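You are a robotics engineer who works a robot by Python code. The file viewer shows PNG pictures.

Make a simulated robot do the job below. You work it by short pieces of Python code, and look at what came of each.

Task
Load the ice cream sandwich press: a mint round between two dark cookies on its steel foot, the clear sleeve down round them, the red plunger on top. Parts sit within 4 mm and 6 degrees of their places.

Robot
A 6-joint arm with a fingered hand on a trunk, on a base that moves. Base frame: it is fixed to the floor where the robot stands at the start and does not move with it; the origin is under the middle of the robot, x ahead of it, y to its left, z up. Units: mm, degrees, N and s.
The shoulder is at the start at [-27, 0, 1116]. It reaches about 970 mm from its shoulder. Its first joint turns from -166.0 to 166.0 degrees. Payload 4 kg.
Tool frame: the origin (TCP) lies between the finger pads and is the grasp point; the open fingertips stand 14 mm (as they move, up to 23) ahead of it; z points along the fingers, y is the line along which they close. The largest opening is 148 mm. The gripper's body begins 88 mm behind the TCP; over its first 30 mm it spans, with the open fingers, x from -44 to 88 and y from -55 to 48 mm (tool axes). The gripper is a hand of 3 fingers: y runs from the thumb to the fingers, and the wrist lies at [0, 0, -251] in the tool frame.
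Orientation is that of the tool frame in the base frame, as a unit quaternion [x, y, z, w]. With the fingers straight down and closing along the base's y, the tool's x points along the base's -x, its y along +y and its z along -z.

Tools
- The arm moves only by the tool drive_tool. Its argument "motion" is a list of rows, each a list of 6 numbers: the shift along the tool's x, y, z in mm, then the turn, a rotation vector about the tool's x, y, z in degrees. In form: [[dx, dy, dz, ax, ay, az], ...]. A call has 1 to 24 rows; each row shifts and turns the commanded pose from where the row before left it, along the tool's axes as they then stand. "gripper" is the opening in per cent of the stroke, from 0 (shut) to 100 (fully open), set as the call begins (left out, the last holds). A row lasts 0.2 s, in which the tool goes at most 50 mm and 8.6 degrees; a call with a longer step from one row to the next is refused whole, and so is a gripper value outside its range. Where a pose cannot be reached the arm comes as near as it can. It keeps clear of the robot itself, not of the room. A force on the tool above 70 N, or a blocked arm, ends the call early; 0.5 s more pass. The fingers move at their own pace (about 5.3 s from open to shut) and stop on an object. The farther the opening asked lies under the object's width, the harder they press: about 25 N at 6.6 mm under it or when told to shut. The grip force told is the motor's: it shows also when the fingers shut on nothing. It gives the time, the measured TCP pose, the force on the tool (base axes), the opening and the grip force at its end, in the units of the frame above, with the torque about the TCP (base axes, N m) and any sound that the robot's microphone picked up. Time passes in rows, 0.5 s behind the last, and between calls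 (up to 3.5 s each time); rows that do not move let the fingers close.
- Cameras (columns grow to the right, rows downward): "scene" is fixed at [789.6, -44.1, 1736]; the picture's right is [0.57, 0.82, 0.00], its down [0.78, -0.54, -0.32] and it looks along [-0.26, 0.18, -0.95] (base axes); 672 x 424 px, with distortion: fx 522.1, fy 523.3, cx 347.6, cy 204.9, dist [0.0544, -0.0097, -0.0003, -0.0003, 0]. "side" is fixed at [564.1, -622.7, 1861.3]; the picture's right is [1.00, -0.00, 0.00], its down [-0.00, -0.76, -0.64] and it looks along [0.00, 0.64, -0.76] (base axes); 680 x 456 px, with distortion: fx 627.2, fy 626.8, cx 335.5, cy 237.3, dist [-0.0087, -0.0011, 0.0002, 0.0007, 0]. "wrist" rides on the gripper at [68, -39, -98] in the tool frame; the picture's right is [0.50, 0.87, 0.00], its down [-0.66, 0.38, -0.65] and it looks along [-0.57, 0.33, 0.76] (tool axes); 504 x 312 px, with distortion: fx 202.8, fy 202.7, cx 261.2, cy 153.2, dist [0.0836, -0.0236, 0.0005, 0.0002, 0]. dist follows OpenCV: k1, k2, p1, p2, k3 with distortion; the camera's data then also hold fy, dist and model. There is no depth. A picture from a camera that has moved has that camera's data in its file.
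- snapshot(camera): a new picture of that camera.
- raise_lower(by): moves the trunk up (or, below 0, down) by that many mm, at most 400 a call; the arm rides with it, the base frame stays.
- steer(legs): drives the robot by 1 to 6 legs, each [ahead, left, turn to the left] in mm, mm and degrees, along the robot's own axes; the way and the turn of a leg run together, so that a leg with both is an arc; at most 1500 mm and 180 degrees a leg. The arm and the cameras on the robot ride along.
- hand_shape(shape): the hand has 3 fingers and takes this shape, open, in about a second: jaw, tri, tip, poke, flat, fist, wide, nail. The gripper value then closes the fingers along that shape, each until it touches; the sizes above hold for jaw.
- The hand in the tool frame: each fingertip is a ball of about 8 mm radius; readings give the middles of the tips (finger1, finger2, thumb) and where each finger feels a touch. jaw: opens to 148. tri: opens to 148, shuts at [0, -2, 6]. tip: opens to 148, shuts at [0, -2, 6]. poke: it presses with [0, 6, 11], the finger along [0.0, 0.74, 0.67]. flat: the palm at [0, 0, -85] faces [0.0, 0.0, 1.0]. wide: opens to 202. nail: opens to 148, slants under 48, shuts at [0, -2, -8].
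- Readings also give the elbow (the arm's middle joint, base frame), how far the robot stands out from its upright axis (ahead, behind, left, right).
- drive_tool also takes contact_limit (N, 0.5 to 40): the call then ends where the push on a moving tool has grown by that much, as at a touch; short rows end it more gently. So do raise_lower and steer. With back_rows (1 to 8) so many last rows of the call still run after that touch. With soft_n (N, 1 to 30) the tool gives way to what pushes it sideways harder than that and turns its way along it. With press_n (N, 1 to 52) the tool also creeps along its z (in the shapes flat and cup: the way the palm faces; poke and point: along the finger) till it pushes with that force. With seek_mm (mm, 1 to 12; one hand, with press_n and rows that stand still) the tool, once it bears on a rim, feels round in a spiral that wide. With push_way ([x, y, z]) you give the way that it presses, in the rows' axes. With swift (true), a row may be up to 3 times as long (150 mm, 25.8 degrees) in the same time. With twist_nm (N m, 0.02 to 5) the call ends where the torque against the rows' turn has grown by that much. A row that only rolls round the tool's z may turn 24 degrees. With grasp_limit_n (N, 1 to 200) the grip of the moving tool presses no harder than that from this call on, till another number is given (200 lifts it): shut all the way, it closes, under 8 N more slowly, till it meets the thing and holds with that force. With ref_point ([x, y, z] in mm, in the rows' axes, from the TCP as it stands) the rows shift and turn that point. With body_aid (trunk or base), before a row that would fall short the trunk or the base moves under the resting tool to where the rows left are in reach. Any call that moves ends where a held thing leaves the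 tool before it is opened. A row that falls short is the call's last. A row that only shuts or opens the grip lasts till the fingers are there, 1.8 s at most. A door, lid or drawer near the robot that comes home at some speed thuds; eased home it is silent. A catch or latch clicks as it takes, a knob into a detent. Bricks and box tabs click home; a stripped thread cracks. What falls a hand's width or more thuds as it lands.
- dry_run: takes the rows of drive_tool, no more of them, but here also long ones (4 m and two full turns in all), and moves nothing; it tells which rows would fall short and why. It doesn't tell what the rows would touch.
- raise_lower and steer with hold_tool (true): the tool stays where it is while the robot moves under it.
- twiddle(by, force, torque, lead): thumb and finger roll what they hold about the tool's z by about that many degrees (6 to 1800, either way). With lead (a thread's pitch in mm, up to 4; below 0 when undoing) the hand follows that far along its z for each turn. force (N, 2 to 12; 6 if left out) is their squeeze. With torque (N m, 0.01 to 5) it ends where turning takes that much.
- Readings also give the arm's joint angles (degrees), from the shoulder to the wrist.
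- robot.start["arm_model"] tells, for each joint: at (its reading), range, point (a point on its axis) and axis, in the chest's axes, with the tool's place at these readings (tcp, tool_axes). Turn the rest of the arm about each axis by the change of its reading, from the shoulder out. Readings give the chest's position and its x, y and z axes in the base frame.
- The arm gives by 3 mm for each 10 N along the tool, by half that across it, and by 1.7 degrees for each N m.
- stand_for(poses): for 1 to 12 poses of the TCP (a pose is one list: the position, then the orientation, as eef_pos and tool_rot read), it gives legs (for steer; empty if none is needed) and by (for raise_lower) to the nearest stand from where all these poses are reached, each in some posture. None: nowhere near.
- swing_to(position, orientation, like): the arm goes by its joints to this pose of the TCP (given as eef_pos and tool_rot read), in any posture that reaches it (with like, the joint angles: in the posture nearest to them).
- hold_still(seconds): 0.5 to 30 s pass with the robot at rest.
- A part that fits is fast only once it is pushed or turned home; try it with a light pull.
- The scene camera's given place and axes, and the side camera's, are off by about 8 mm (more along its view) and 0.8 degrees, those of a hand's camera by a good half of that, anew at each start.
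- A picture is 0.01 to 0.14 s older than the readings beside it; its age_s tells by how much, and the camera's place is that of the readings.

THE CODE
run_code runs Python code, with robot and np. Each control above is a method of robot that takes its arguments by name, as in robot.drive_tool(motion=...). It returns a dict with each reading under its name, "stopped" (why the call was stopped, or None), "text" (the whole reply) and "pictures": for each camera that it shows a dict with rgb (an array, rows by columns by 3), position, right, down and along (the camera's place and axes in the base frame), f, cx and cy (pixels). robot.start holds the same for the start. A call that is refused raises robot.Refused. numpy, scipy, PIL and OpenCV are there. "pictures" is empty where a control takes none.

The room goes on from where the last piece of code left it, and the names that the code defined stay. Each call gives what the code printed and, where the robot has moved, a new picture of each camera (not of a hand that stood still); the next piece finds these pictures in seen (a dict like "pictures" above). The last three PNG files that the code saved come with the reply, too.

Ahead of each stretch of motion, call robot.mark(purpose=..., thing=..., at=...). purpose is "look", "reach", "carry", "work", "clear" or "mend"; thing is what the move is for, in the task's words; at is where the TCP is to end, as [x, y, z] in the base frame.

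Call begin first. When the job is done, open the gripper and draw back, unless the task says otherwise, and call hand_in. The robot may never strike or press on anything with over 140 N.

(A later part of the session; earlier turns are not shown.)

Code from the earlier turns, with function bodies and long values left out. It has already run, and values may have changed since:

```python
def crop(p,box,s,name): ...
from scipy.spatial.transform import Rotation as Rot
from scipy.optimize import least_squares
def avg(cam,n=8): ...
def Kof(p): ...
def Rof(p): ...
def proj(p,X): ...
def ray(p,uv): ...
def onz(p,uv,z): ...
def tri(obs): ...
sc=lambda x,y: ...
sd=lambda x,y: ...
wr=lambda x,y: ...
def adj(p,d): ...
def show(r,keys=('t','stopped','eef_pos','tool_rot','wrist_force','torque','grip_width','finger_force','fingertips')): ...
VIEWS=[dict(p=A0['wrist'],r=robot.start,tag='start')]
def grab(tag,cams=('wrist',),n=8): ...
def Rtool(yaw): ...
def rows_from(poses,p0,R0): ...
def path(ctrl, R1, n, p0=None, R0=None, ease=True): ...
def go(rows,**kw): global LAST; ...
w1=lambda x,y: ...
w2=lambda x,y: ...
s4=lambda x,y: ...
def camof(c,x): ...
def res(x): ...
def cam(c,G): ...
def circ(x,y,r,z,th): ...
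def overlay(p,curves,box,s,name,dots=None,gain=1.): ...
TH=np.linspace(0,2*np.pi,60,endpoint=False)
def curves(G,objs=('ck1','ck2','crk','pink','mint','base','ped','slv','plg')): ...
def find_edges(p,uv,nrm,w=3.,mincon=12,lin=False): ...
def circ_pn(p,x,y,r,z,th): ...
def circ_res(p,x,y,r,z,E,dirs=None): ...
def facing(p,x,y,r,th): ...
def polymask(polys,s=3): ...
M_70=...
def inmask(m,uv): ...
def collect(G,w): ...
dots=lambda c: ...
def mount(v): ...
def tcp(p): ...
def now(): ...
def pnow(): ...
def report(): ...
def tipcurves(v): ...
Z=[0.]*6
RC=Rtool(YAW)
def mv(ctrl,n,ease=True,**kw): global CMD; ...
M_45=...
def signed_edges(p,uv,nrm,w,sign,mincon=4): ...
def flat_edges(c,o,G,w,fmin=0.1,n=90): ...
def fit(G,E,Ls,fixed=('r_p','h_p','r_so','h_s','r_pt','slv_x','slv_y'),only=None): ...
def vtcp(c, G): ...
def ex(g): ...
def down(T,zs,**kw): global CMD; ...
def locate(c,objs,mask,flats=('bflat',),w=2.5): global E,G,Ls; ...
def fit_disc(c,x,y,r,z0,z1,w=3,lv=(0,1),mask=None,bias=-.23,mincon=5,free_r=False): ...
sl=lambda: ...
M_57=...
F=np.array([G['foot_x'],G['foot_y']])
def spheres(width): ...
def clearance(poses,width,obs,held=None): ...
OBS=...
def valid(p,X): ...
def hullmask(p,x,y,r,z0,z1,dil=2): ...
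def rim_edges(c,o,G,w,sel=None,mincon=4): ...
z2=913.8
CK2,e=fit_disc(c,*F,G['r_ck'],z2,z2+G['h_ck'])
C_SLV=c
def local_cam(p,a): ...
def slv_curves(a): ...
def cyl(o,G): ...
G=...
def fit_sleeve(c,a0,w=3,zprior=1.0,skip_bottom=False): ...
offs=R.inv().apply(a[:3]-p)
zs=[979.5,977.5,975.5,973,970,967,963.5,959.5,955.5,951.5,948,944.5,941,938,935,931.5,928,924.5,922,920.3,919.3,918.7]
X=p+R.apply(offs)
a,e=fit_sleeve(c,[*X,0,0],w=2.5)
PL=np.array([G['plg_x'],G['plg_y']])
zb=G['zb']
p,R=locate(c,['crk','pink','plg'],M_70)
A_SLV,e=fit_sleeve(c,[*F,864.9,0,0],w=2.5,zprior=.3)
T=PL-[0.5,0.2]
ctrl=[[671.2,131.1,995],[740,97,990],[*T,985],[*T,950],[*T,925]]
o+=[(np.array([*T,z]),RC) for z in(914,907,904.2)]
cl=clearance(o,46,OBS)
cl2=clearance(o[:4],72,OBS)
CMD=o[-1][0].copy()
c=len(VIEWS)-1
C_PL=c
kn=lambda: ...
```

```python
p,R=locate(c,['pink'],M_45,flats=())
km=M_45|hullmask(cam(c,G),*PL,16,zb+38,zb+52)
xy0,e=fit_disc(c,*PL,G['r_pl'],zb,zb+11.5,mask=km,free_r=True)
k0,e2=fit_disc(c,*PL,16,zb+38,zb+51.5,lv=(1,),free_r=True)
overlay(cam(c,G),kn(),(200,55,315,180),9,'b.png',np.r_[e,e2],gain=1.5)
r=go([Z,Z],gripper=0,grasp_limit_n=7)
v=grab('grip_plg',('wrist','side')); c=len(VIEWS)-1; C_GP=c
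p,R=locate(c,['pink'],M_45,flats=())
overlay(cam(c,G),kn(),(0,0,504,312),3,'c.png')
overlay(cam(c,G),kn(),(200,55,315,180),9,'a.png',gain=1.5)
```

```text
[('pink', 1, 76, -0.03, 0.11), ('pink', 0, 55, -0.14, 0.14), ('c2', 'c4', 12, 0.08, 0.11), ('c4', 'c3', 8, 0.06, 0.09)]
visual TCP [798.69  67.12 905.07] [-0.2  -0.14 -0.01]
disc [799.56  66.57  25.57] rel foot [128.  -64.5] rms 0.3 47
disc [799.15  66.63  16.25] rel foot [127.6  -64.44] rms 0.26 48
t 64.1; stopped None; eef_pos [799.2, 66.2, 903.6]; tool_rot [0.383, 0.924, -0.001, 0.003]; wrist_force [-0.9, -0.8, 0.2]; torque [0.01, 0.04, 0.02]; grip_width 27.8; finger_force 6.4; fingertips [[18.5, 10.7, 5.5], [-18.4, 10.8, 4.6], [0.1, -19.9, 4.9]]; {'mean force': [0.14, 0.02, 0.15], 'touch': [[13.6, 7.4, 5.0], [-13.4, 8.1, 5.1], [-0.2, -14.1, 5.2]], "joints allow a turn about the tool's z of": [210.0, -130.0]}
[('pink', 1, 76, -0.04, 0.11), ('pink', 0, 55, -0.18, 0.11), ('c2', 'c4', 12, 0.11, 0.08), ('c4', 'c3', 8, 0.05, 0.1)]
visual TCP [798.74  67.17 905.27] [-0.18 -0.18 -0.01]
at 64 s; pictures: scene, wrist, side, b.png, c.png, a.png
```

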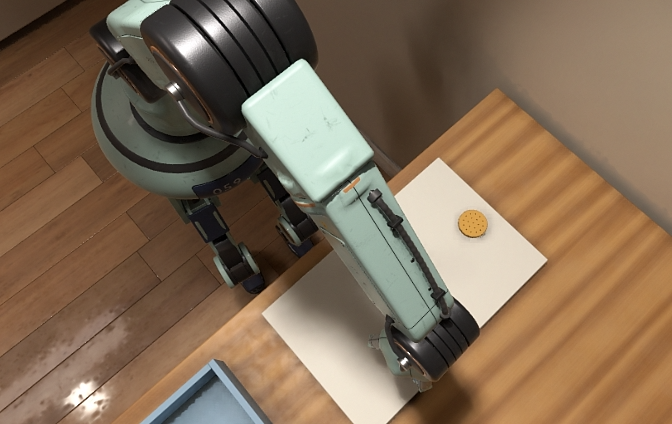

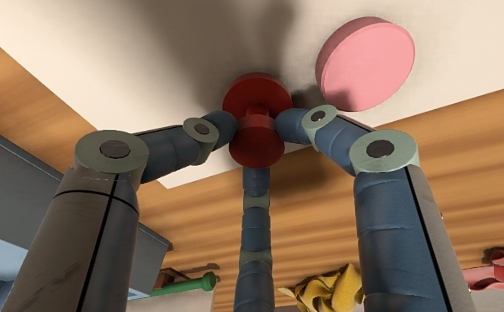

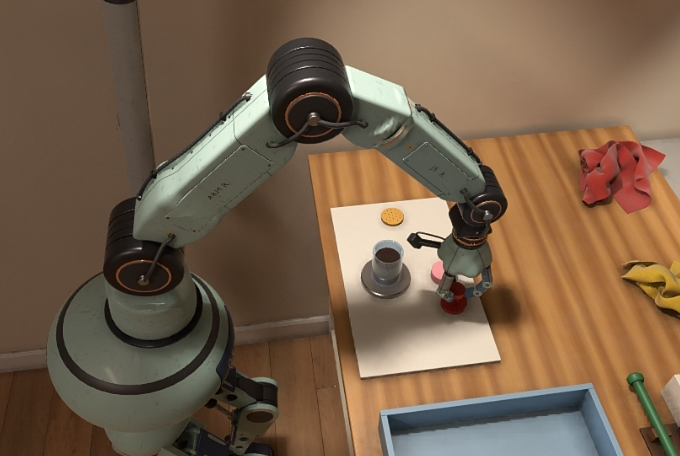

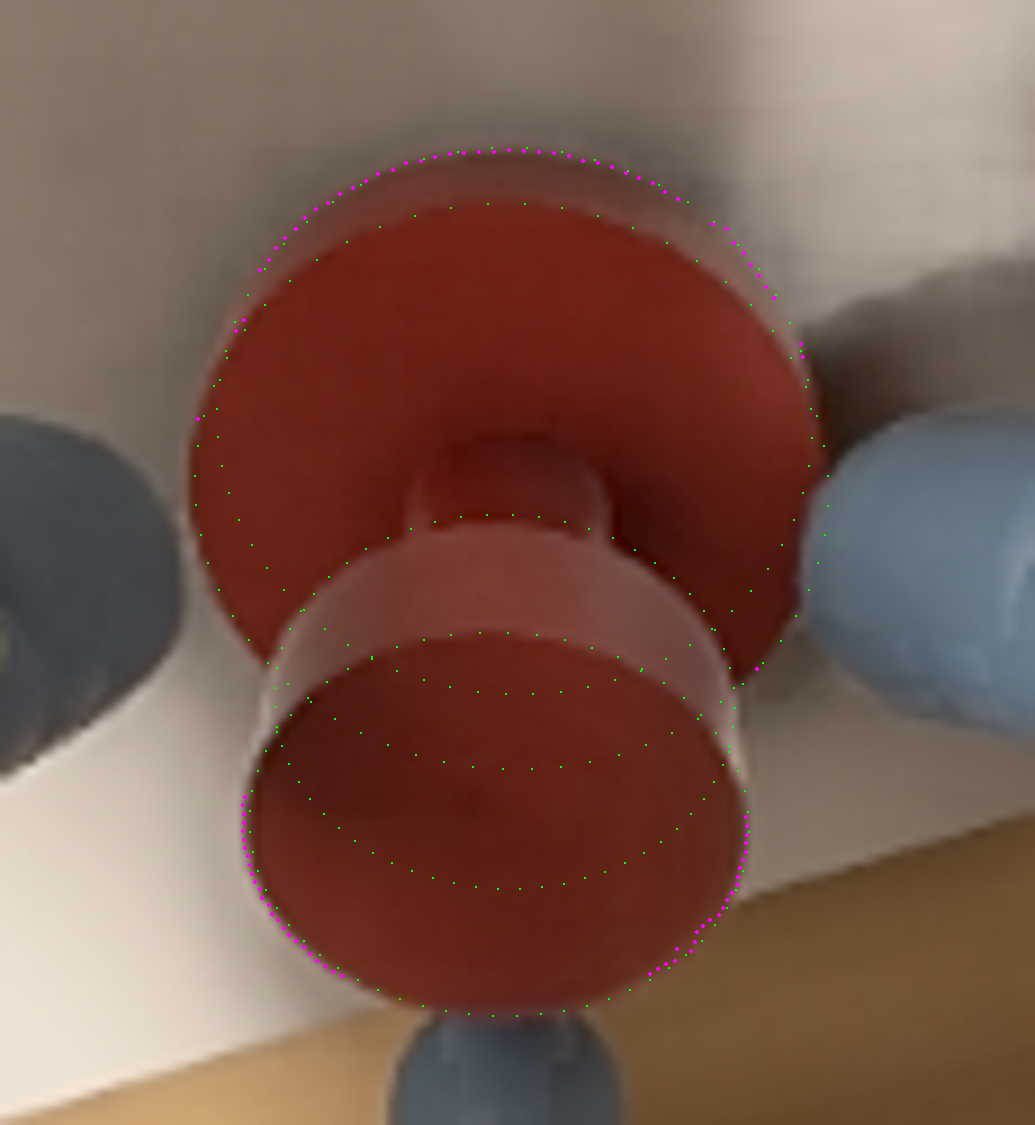

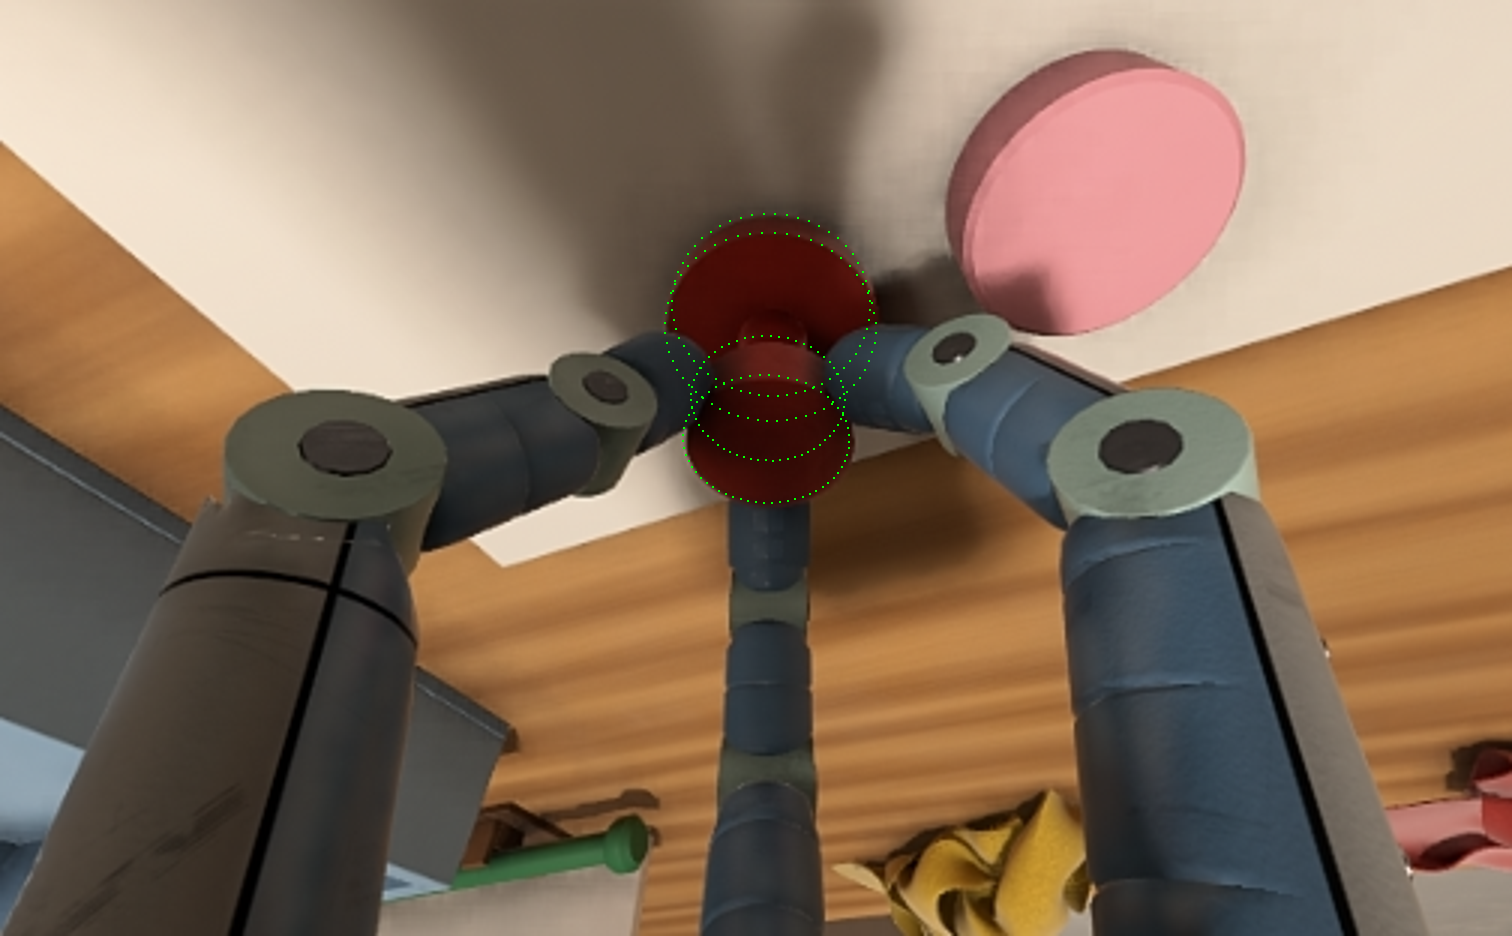

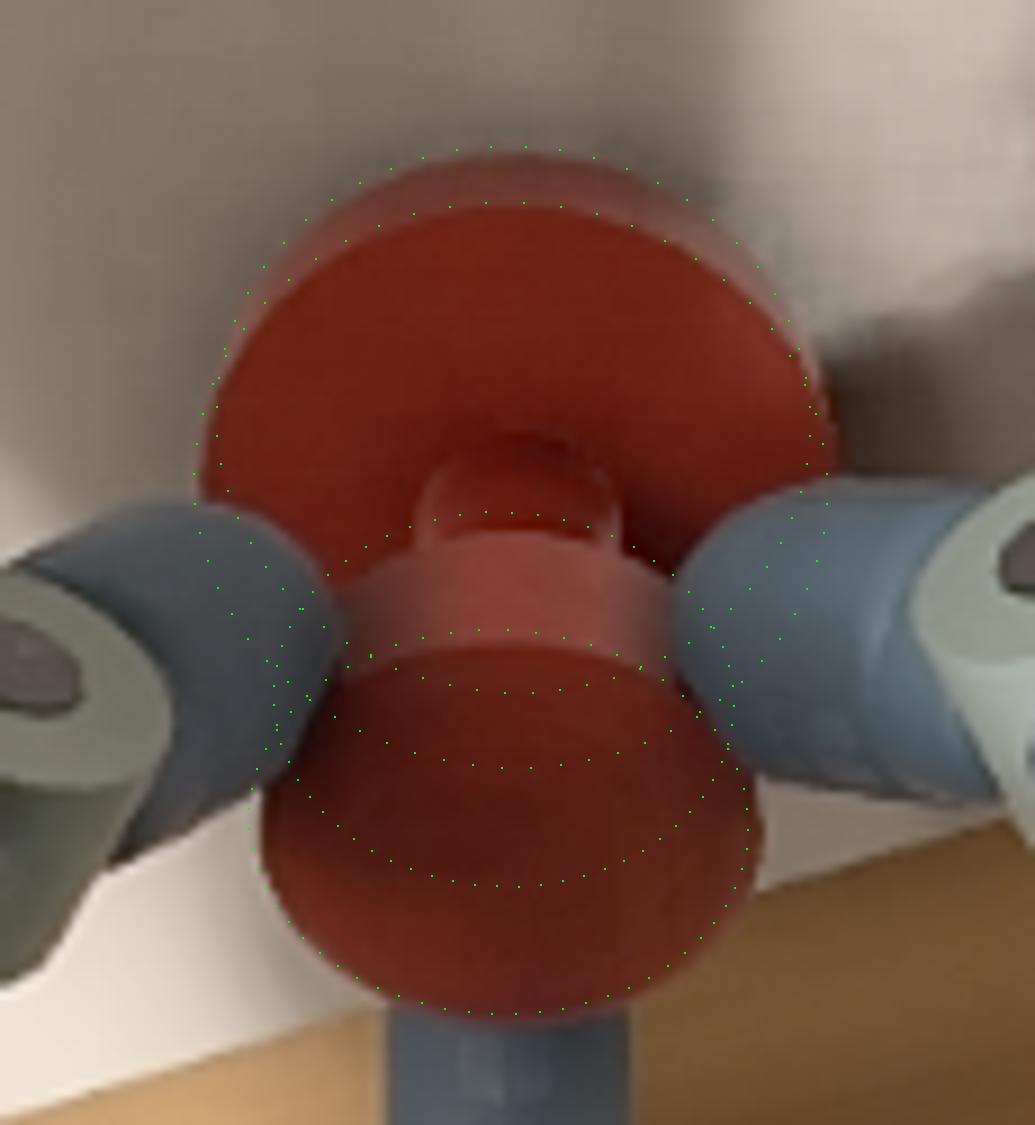

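```python
M_28=polymask([[(222,440),(300,388),(410,400),(550,372),(610,348),(670,330),(708,350),(716,385),(690,430),(620,492),(450,545),(470,936),(60,936),(200,500)],[(727,500),(812,500),(825,936),(700,936)],[(823,360),(860,323),(990,313),(1130,388),(1255,430),(1380,936),(1075,936),(1060,525),(940,450),(850,425)]])
VIEWS[C_GP]['mask']=M_28
PM=dict(r0=25.1,r1=25.6,z1=11.3,rk=16.1,zk0=38.5,zk1=51.5)
def plg_feats(M): return [(M['r0'],0.,lambda f:f>.25,1),(M['r1'],M['z1'],lambda f:(f>.5)|(f<0.),1),(M['rk'],M['zk0'],lambda f:f>.3,0),(M['rk'],M['zk1'],lambda f:(f>.4)|(f<-.02),0)]
def plg_edges(c,a,M,w):
    q=local_cam(cam(c,G),a); m=VIEWS[c]['mask']; km=m|hullmask(q,0,0,M['rk'],M['zk0'],M['zk1']); o=[]
    for r_,z,sel,k_ in plg_feats(M):
        th=np.linspace(0,2*np.pi,110,endpoint=False); th=th[sel(facing(q,0,0,r_,th))]; uv,nn=circ_pn(q,0,0,r_,z,th); k=~inmask(km if k_ else m,uv); e,ok,_=find_edges(q,uv[k],nn[k],w,3); o.append(e[ok])
    return o
def plg_res(c,a,M,Es):
    q=local_cam(cam(c,G),a); return np.concatenate([circ_res(q,0,0,f[0],f[1],e) for f,e in zip(plg_feats(M),Es) if len(e)])
a=np.array([*PL,zb,0,0])
for w in(2,1.2):
    Es=plg_edges(C_PL,a,PM,w); ks=list(PM)
    s=least_squares(lambda x:np.r_[plg_res(C_PL,np.array([x[0],x[1],zb,0,0]),dict(zip(ks,x[2:])),Es),(x[:2]-PL)*1.],[*a[:2],*PM.values()],loss='cauchy',f_scale=.4)
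    a[:2]=s.x[:2]; PM=dict(zip(ks,map(float,s.x[2:])))
print(a,PM,s.fun.std())
def fit_plg(c,a0,w=2.5,use=(0,1,2,3)):
    a=np.array(a0,float)
    for ww in(w,1.5,1.2):
        Es=[e if i in use else e[:0] for i,e in enumerate(plg_edges(c,a,PM,ww))]; s=least_squares(lambda x:np.r_[plg_res(c,x,PM,Es),(x[2]-a0[2])*.3],a,loss='cauchy',f_scale=.4); a=s.x
    print('plunger bottom',a[:3].round(2),'tilt',a[3:].round(2),'rel foot',(a[:2]-F).round(2),'rms',s.fun.std().round(2),[len(e) for e in Es]); return a,np.concatenate(Es)
def plg_curves(a):
    R=Rot.from_rotvec(np.radians([a[3],a[4],0])); return [a[:3]+R.apply(circ(0,0,f[0],f[1],TH)) for f in plg_feats(PM)]
a,e=fit_plg(C_GP,a+[.2,.8,.5,0,0]); p,R=vtcp(C_GP,G); offp=R.inv().apply(a[:3]-p); print(offp,a[:3]-p)
T=F-(a[:2]-p[:2])+[.2,.1]
OBS.pop('plg');OBS.pop('knob')
ctrl=[[*CMD[:2],985],[760,87,1030],[*T,1035],[*T,1015],[*T,995]]
_,o=path(ctrl,RC,14,p0=CMD,R0=RC); cl=clearance(o[:-2],28,OBS,held=(26,52)); print(cl)
assert min(cl.values())>8 and abs(a[3:]).max()<2
robot.mark(purpose='carry',thing='red plunger',at=[float(T[0]),float(T[1]),974])
r=mv(ctrl,14)
v=grab('hover_plg',('wrist','side')); c=len(VIEWS)-1
p,R=locate(c,['crk','pink'],M_28); X=p+R.apply(offp); print('expected',X,X[:2]-F)
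a,e=fit_plg(c,[*X,a[3],a[4]])
overlay(cam(c,G),plg_curves(a)+slv_curves(A_SLV)[:2],(190,0,330,180),7,'a.png',np.r_[e,dots(c)],gain=1.3)
overlay(cam((c,'side'),G),plg_curves(a)[:2],(350,195,425,300),11,'b.png',gain=1.2)
```

```text
[799.44069371  66.58137235 853.22600027   0.           0.        ] {'r0': 25.330166952003275, 'r1': 25.582589330438413, 'z1': 10.944614667343753, 'rk': 16.136698275375256, 'zk0': 38.906108723441335, 'zk1': 51.270293317635435} 0.21254519239891842
plunger bottom [799.97  67.45 853.29] tilt [0.14 0.43] rel foot [128.41 -63.62] rms 0.21 [33, 29, 19, 48]
[-0.43397803  1.07157734 51.98489522] [  1.2257424    0.28803344 -51.98250223]
{'pink': 25.2, 'pink_held': 18.6, 'stack': 54.8, 'stack_held': 20.9, 'crk': 182.2, 'crk_held': 154.5, 'base': 76.4, 'base_held': 67.1}
t 67.4; stopped None; eef_pos [670.1, 129.8, 994.6]; tool_rot [0.384, 0.923, 0.001, 0.001]; wrist_force [0.3, 0.2, 0.2]; torque [0.03, -0.04, 0.02]; grip_width 27.8; finger_force 7.3; fingertips [[18.5, 10.7, 5.5], [-18.4, 10.8, 4.6], [0.1, -19.9, 4.9]]; {'touch': [[14.1, 8.0, 5.3], [-14.0, 9.7, 4.6], [-0.2, -14.1, 5.3]], "joints allow a turn about the tool's z of": [190.0, -150.0]}
cam-derived TCP [669.7  131.54 995.62] rot err [0.03 0.05 0.08]
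CMD [670.53 130.88 995.  ]
[('crk', 1, 49, 0.08, 0.25), ('crk', 0, 40, -0.06, 0.22), ('pink', 1, 18, -0.14, 0.1), ('bflat', 1, 15, 0.1, 0.22), ('c1', 'c2', 16, -0.01, 0.05), ('c2', 'c4', 14, 0.15, 0.16), ('c4', 'c3', 17, 0.1, 0.06), ('c3', 'c1', 10, 0.22, 0.06)]
visual TCP [669.93 130.64 995.49] [-0.08  0.01  0.05]
expected [670.98279766 131.02528561 943.50213264] [-0.57147775 -0.04722493]
plunger bottom [670.82 131.11 943.89] tilt [0.07 0.59] rel foot [-0.73  0.03] rms 0.16 [33, 29, 18, 48]
at 67 s; pictures: scene, wrist, side, a.png, b.png
```

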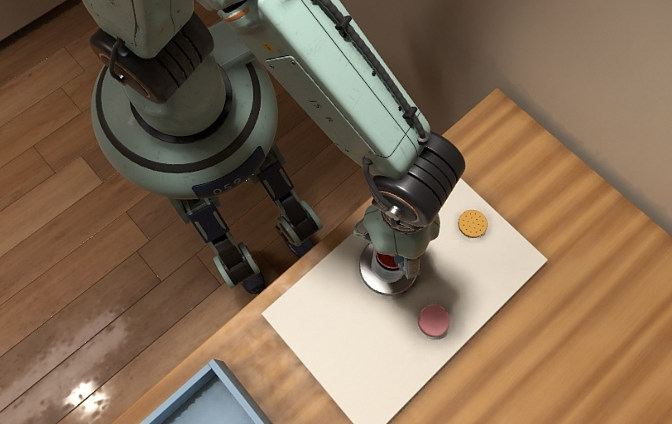

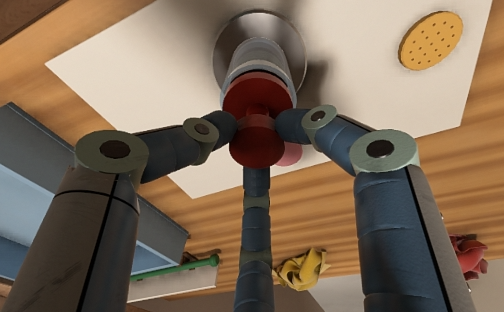

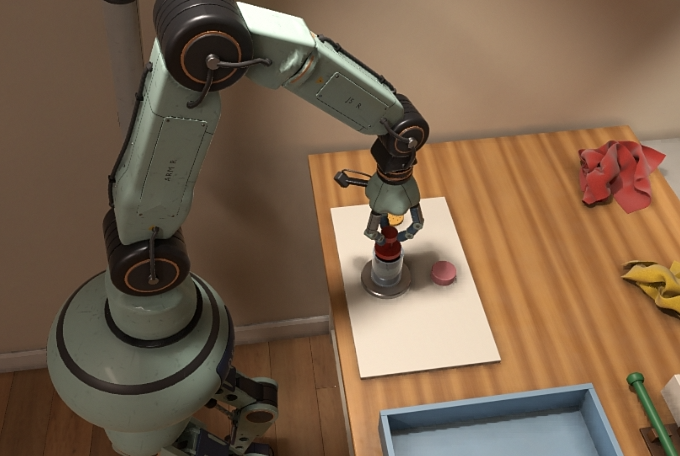

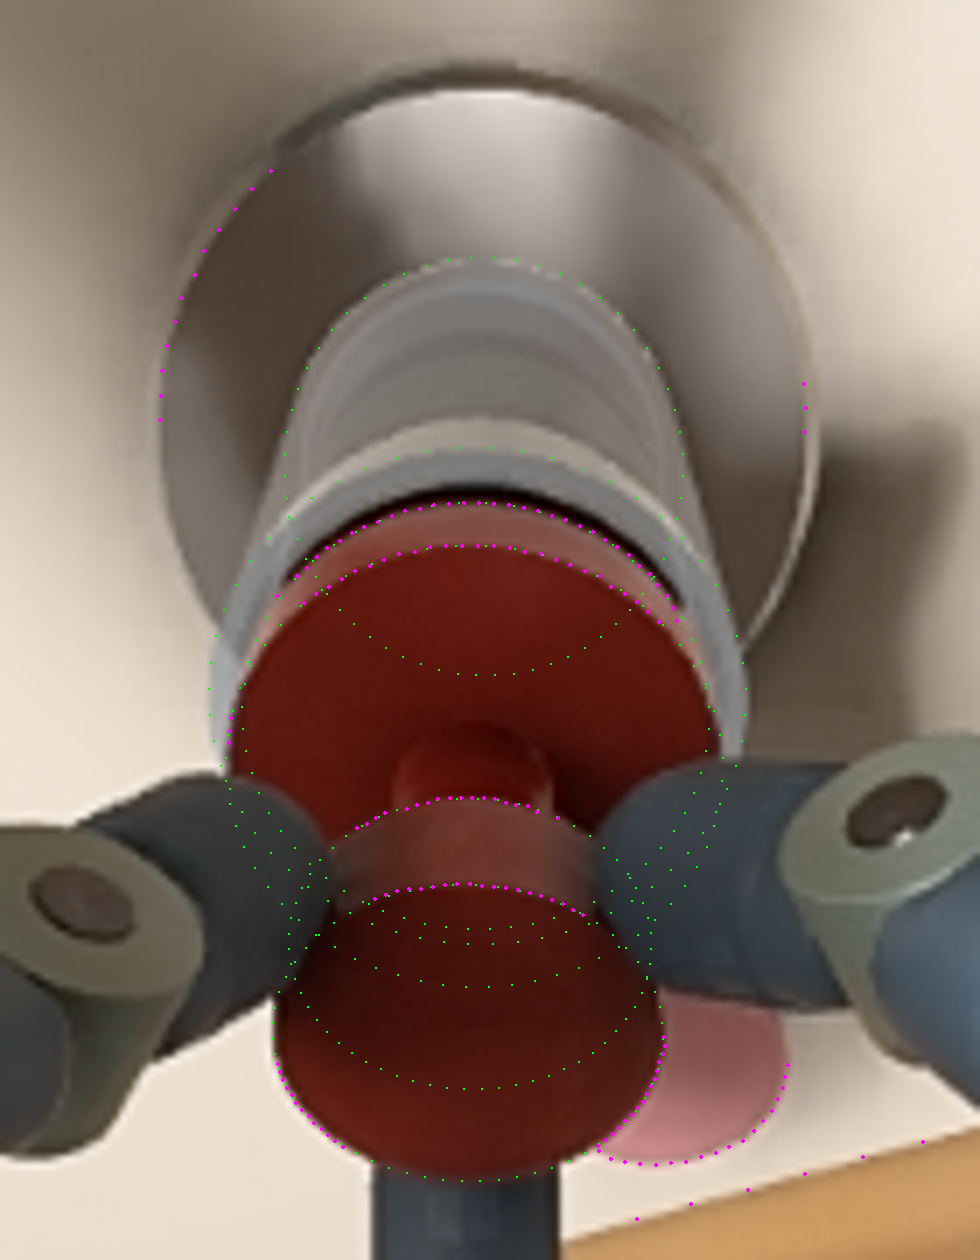

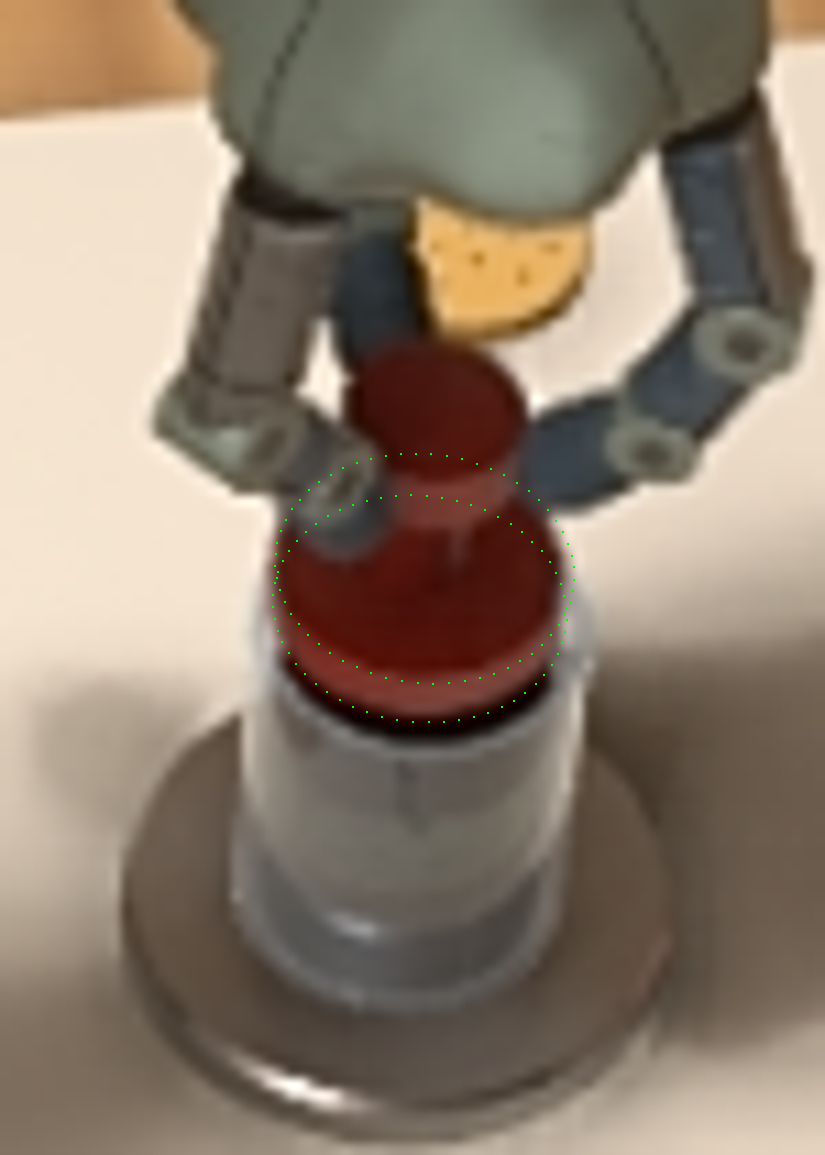

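```python
r=down(CMD[:2]+[.6,-.05],[994,992.3,990.5,988.5,986,983,980,977.5,975.7,974.6,973.9,973.3,973.3,973.3],contact_limit=3)
v=grab('set_plg',('wrist','side')); c=len(VIEWS)-1
p,R=locate(c,['crk','pink'],M_28); X=p+R.apply(offp); print('expected',X,X[:2]-F)
a,e=fit_plg(c,[*X,a[3],a[4]],use=(2,3))
overlay(cam(c,G),plg_curves(a)[1:]+slv_curves(A_SLV)[:2],(190,0,330,180),7,'a.png',np.r_[e,dots(c)],gain=1.3)
overlay(cam((c,'side'),G),[],(350,195,425,300),11,'b.png',gain=1.2)
```

```text
t 70.3; stopped None; eef_pos [672.4, 130.9, 974.5]; tool_rot [0.384, 0.923, 0.0, 0.002]; wrist_force [0.0, -0.6, 1.3]; torque [0.01, 0.02, -0.02]; grip_width 27.7; finger_force 7.4; fingertips [[18.5, 10.7, 5.5], [-18.4, 10.8, 4.6], [0.1, -19.9, 4.9]]; {'mean force': [-0.05, 0.51, 0.44], 'touch': [[13.9, 7.5, 4.8], [-13.8, 8.1, 5.3], [-0.4, -13.7, 4.9]], "joints allow a turn about the tool's z of": [190.0, -150.0]}
cam-derived TCP [670.28 131.7  973.85] rot err [ 0.01 -0.11  0.06]
CMD [671.13 130.83 973.3 ]
[('crk', 1, 54, -0.02, 0.22), ('crk', 0, 45, -0.07, 0.25), ('pink', 1, 26, -0.04, 0.11), ('bflat', 1, 17, 0.06, 0.18), ('c1', 'c2', 12, 0.06, 0.05), ('c2', 'c4', 15, -0.0, 0.17), ('c4', 'c3', 16, 0.07, 0.13), ('c3', 'c1', 10, 0.26, 0.06)]
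visual TCP [670.61 131.02 974.23] [-0.08 -0.09  0.05]
expected [671.75745766 131.3948795  922.24407203] [0.20318226 0.32236896]
plunger bottom [671.87 131.37 922.73] tilt [-0.01  0.08] rel foot [0.32 0.3 ] rms 0.15 [0, 0, 17, 48]
at 70 s; pictures: scene, wrist, side, a.png, b.png
```

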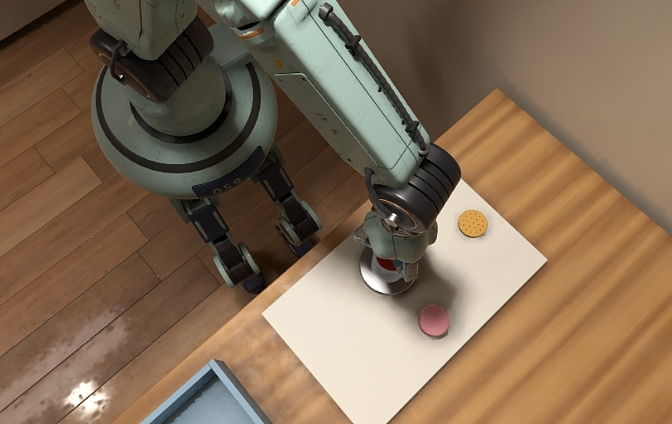

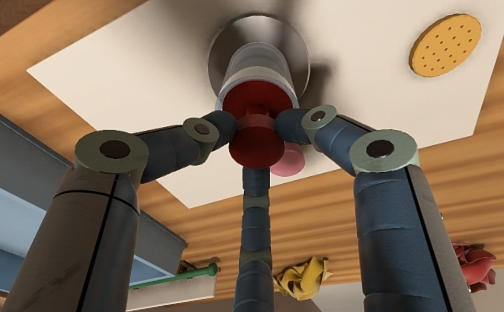

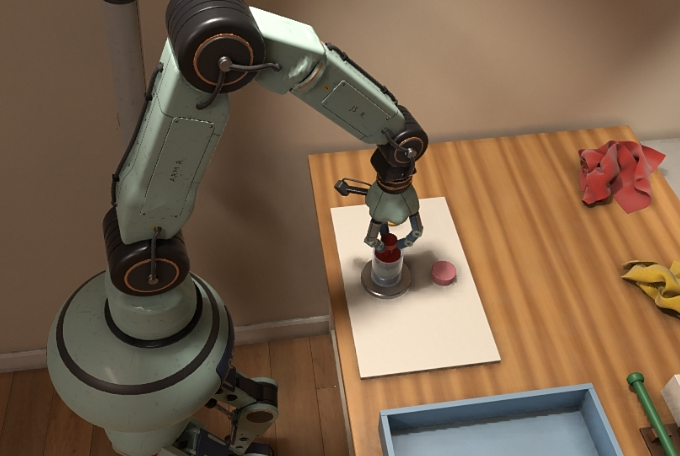

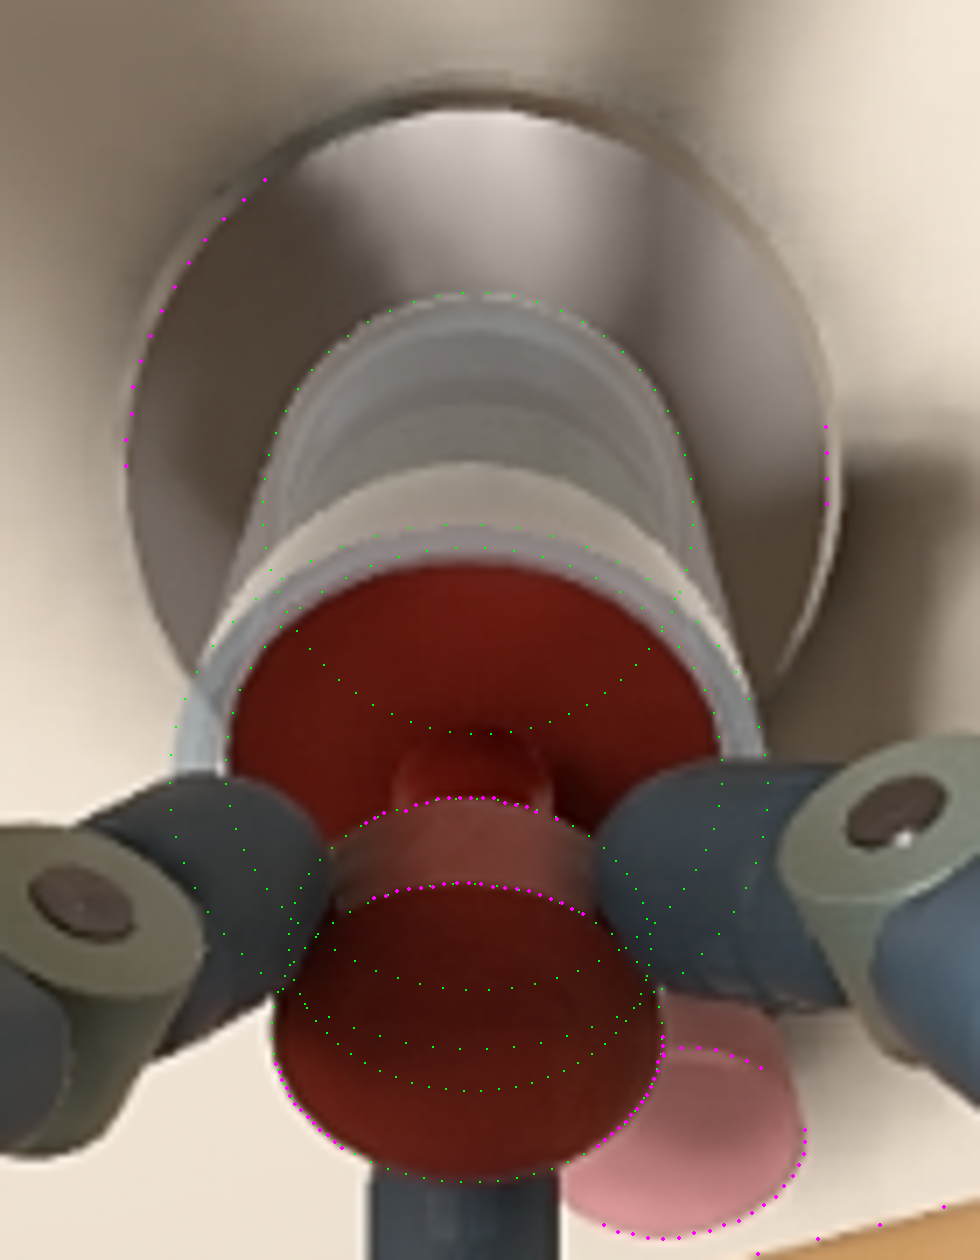

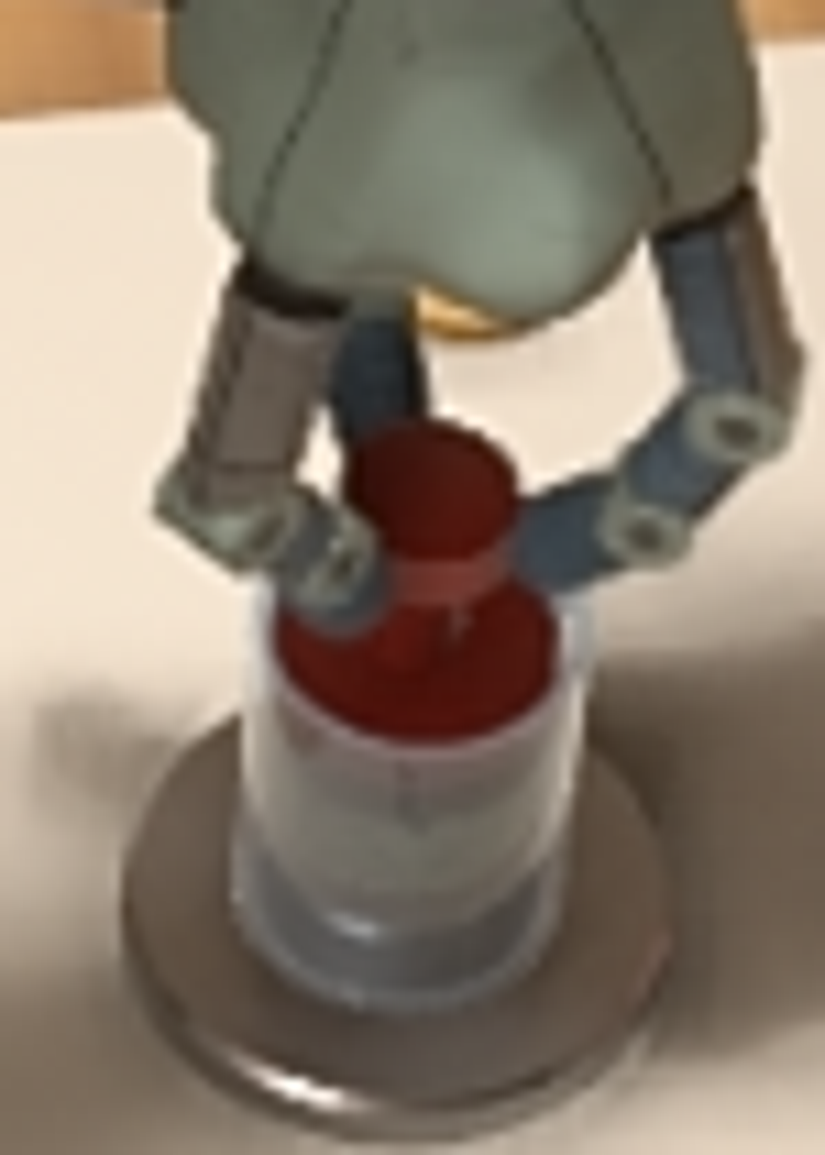

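```python
robot.mark(purpose='clear',thing='red plunger',at=[605,140,1100])
_,o=path([[CMD[0],CMD[1],1040],[CMD[0],CMD[1],1075],[605,140,1100]],RC,11,p0=CMD,R0=RC)
o=[(CMD.copy(),RC)]*3+o
r=go(rows_from(o,CMD,RC),gripper=75); CMD=o[-1][0].copy()
v=grab('end',('wrist','side','scene')); c=len(VIEWS)-1
cv=plg_curves(np.array([*F,922.6,0,0]))[1:]+slv_curves(np.array([*F,864.8,0,0]))[:2]+[circ(*F,G['r_bf'],zb+G['h_bf'],TH)]+curves(G,('pink','crk'))
overlay(cam(c,G),cv,(190,0,400,130),6,'a.png',gain=1.1)
overlay(cam((c,'side'),G),cv,(350,200,465,305),10,'b.png',gain=1.1)
overlay(cam((c,'scene'),G),cv,(350,200,495,345),8,'c.png',gain=1.)
```

```text
t 75.0; stopped None; eef_pos [605.0, 139.2, 1100.2]; tool_rot [0.384, 0.923, 0.0, 0.002]; wrist_force [-0.5, 0.2, -0.2]; torque [0.01, -0.01, 0.01]; grip_width 107.5; finger_force 0.1; fingertips [[53.8, 30.7, 5.6], [-53.4, 31.1, 5.4], [-0.4, -63.2, 6.7]]; {"joints allow a turn about the tool's z of": [190.0, -150.0]}
at 75 s; pictures: scene, wrist, side, a.png, b.png, c.png
```

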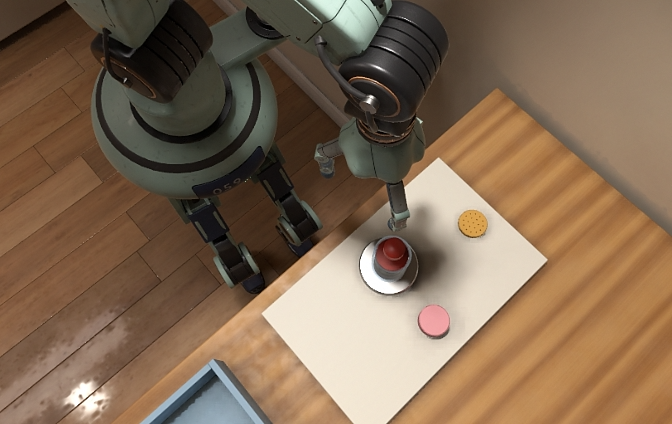

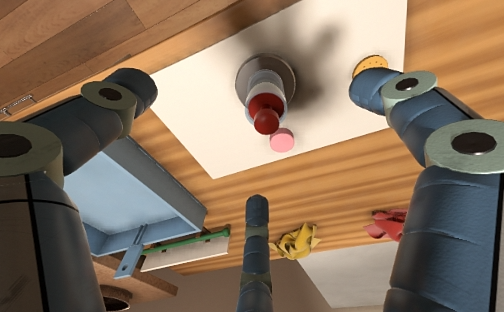

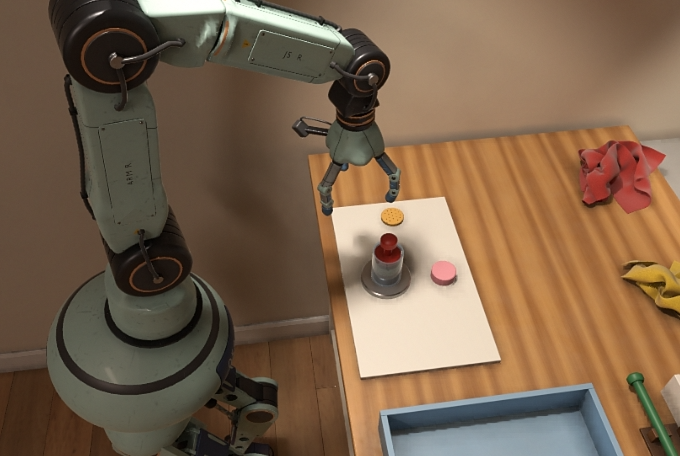

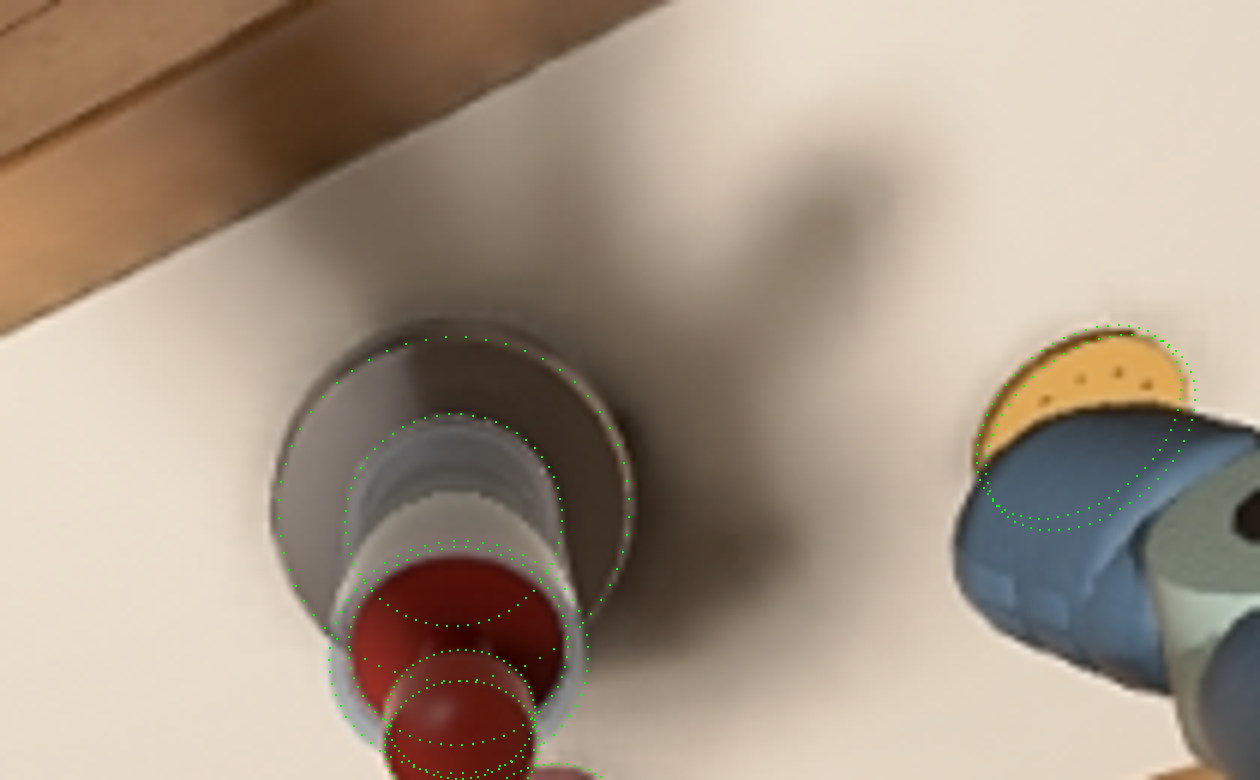

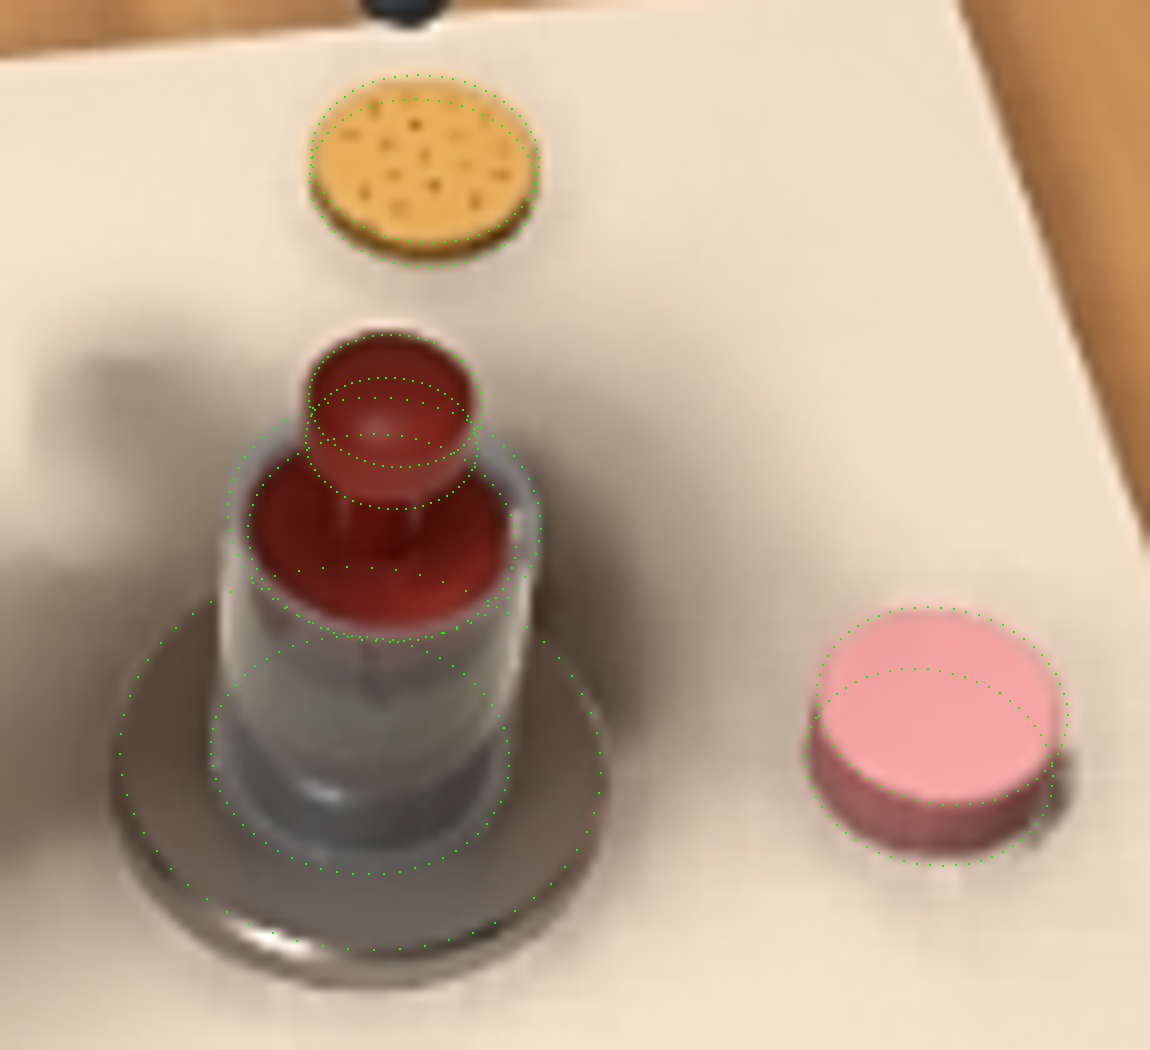

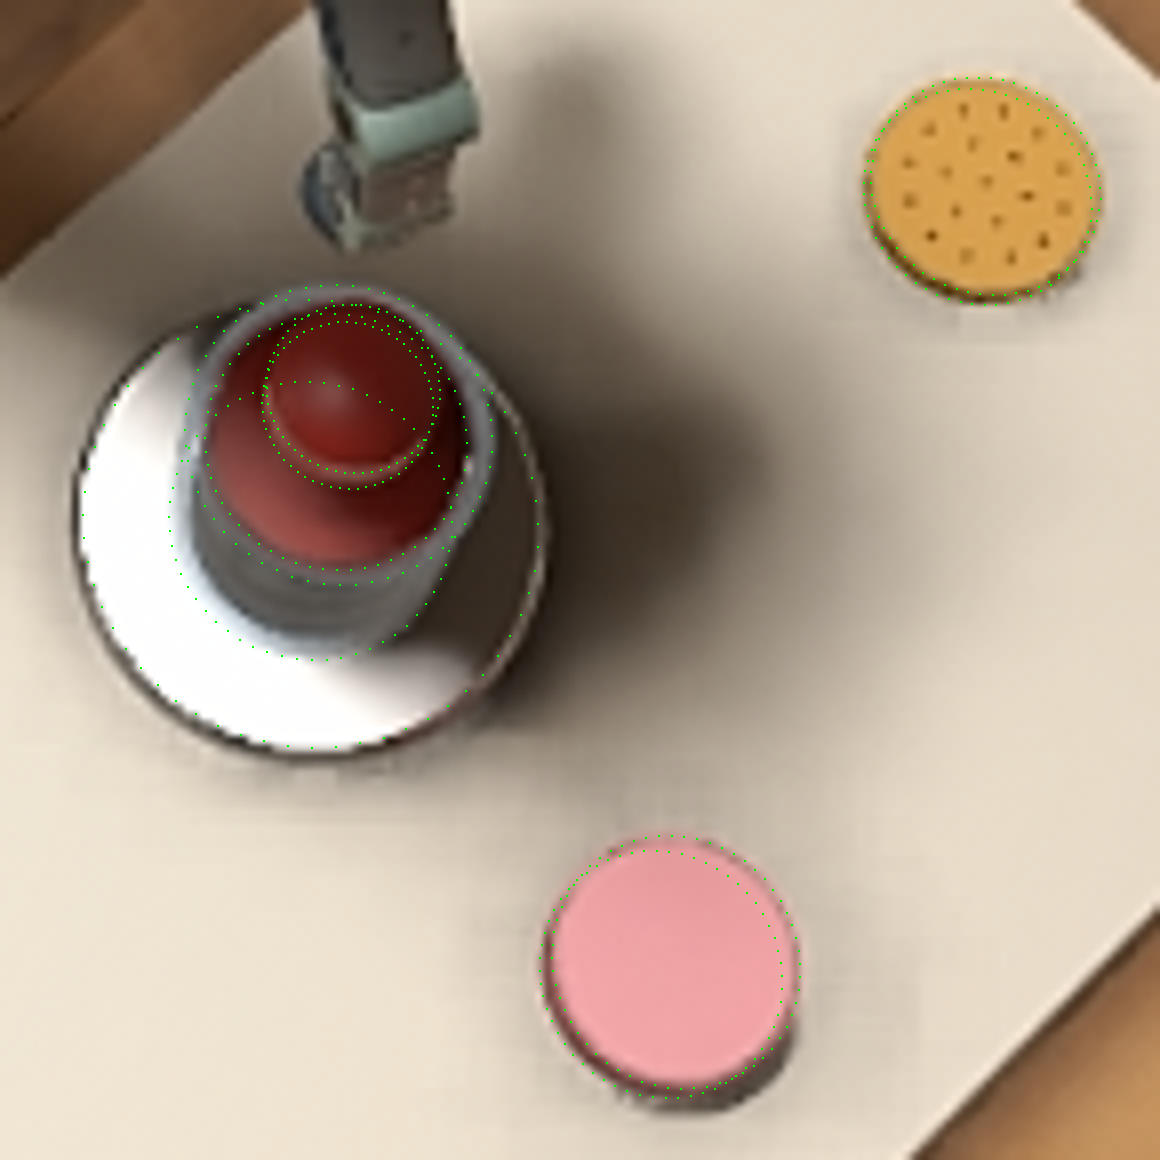

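Request:
hand_in()

```text
Handed in.
```

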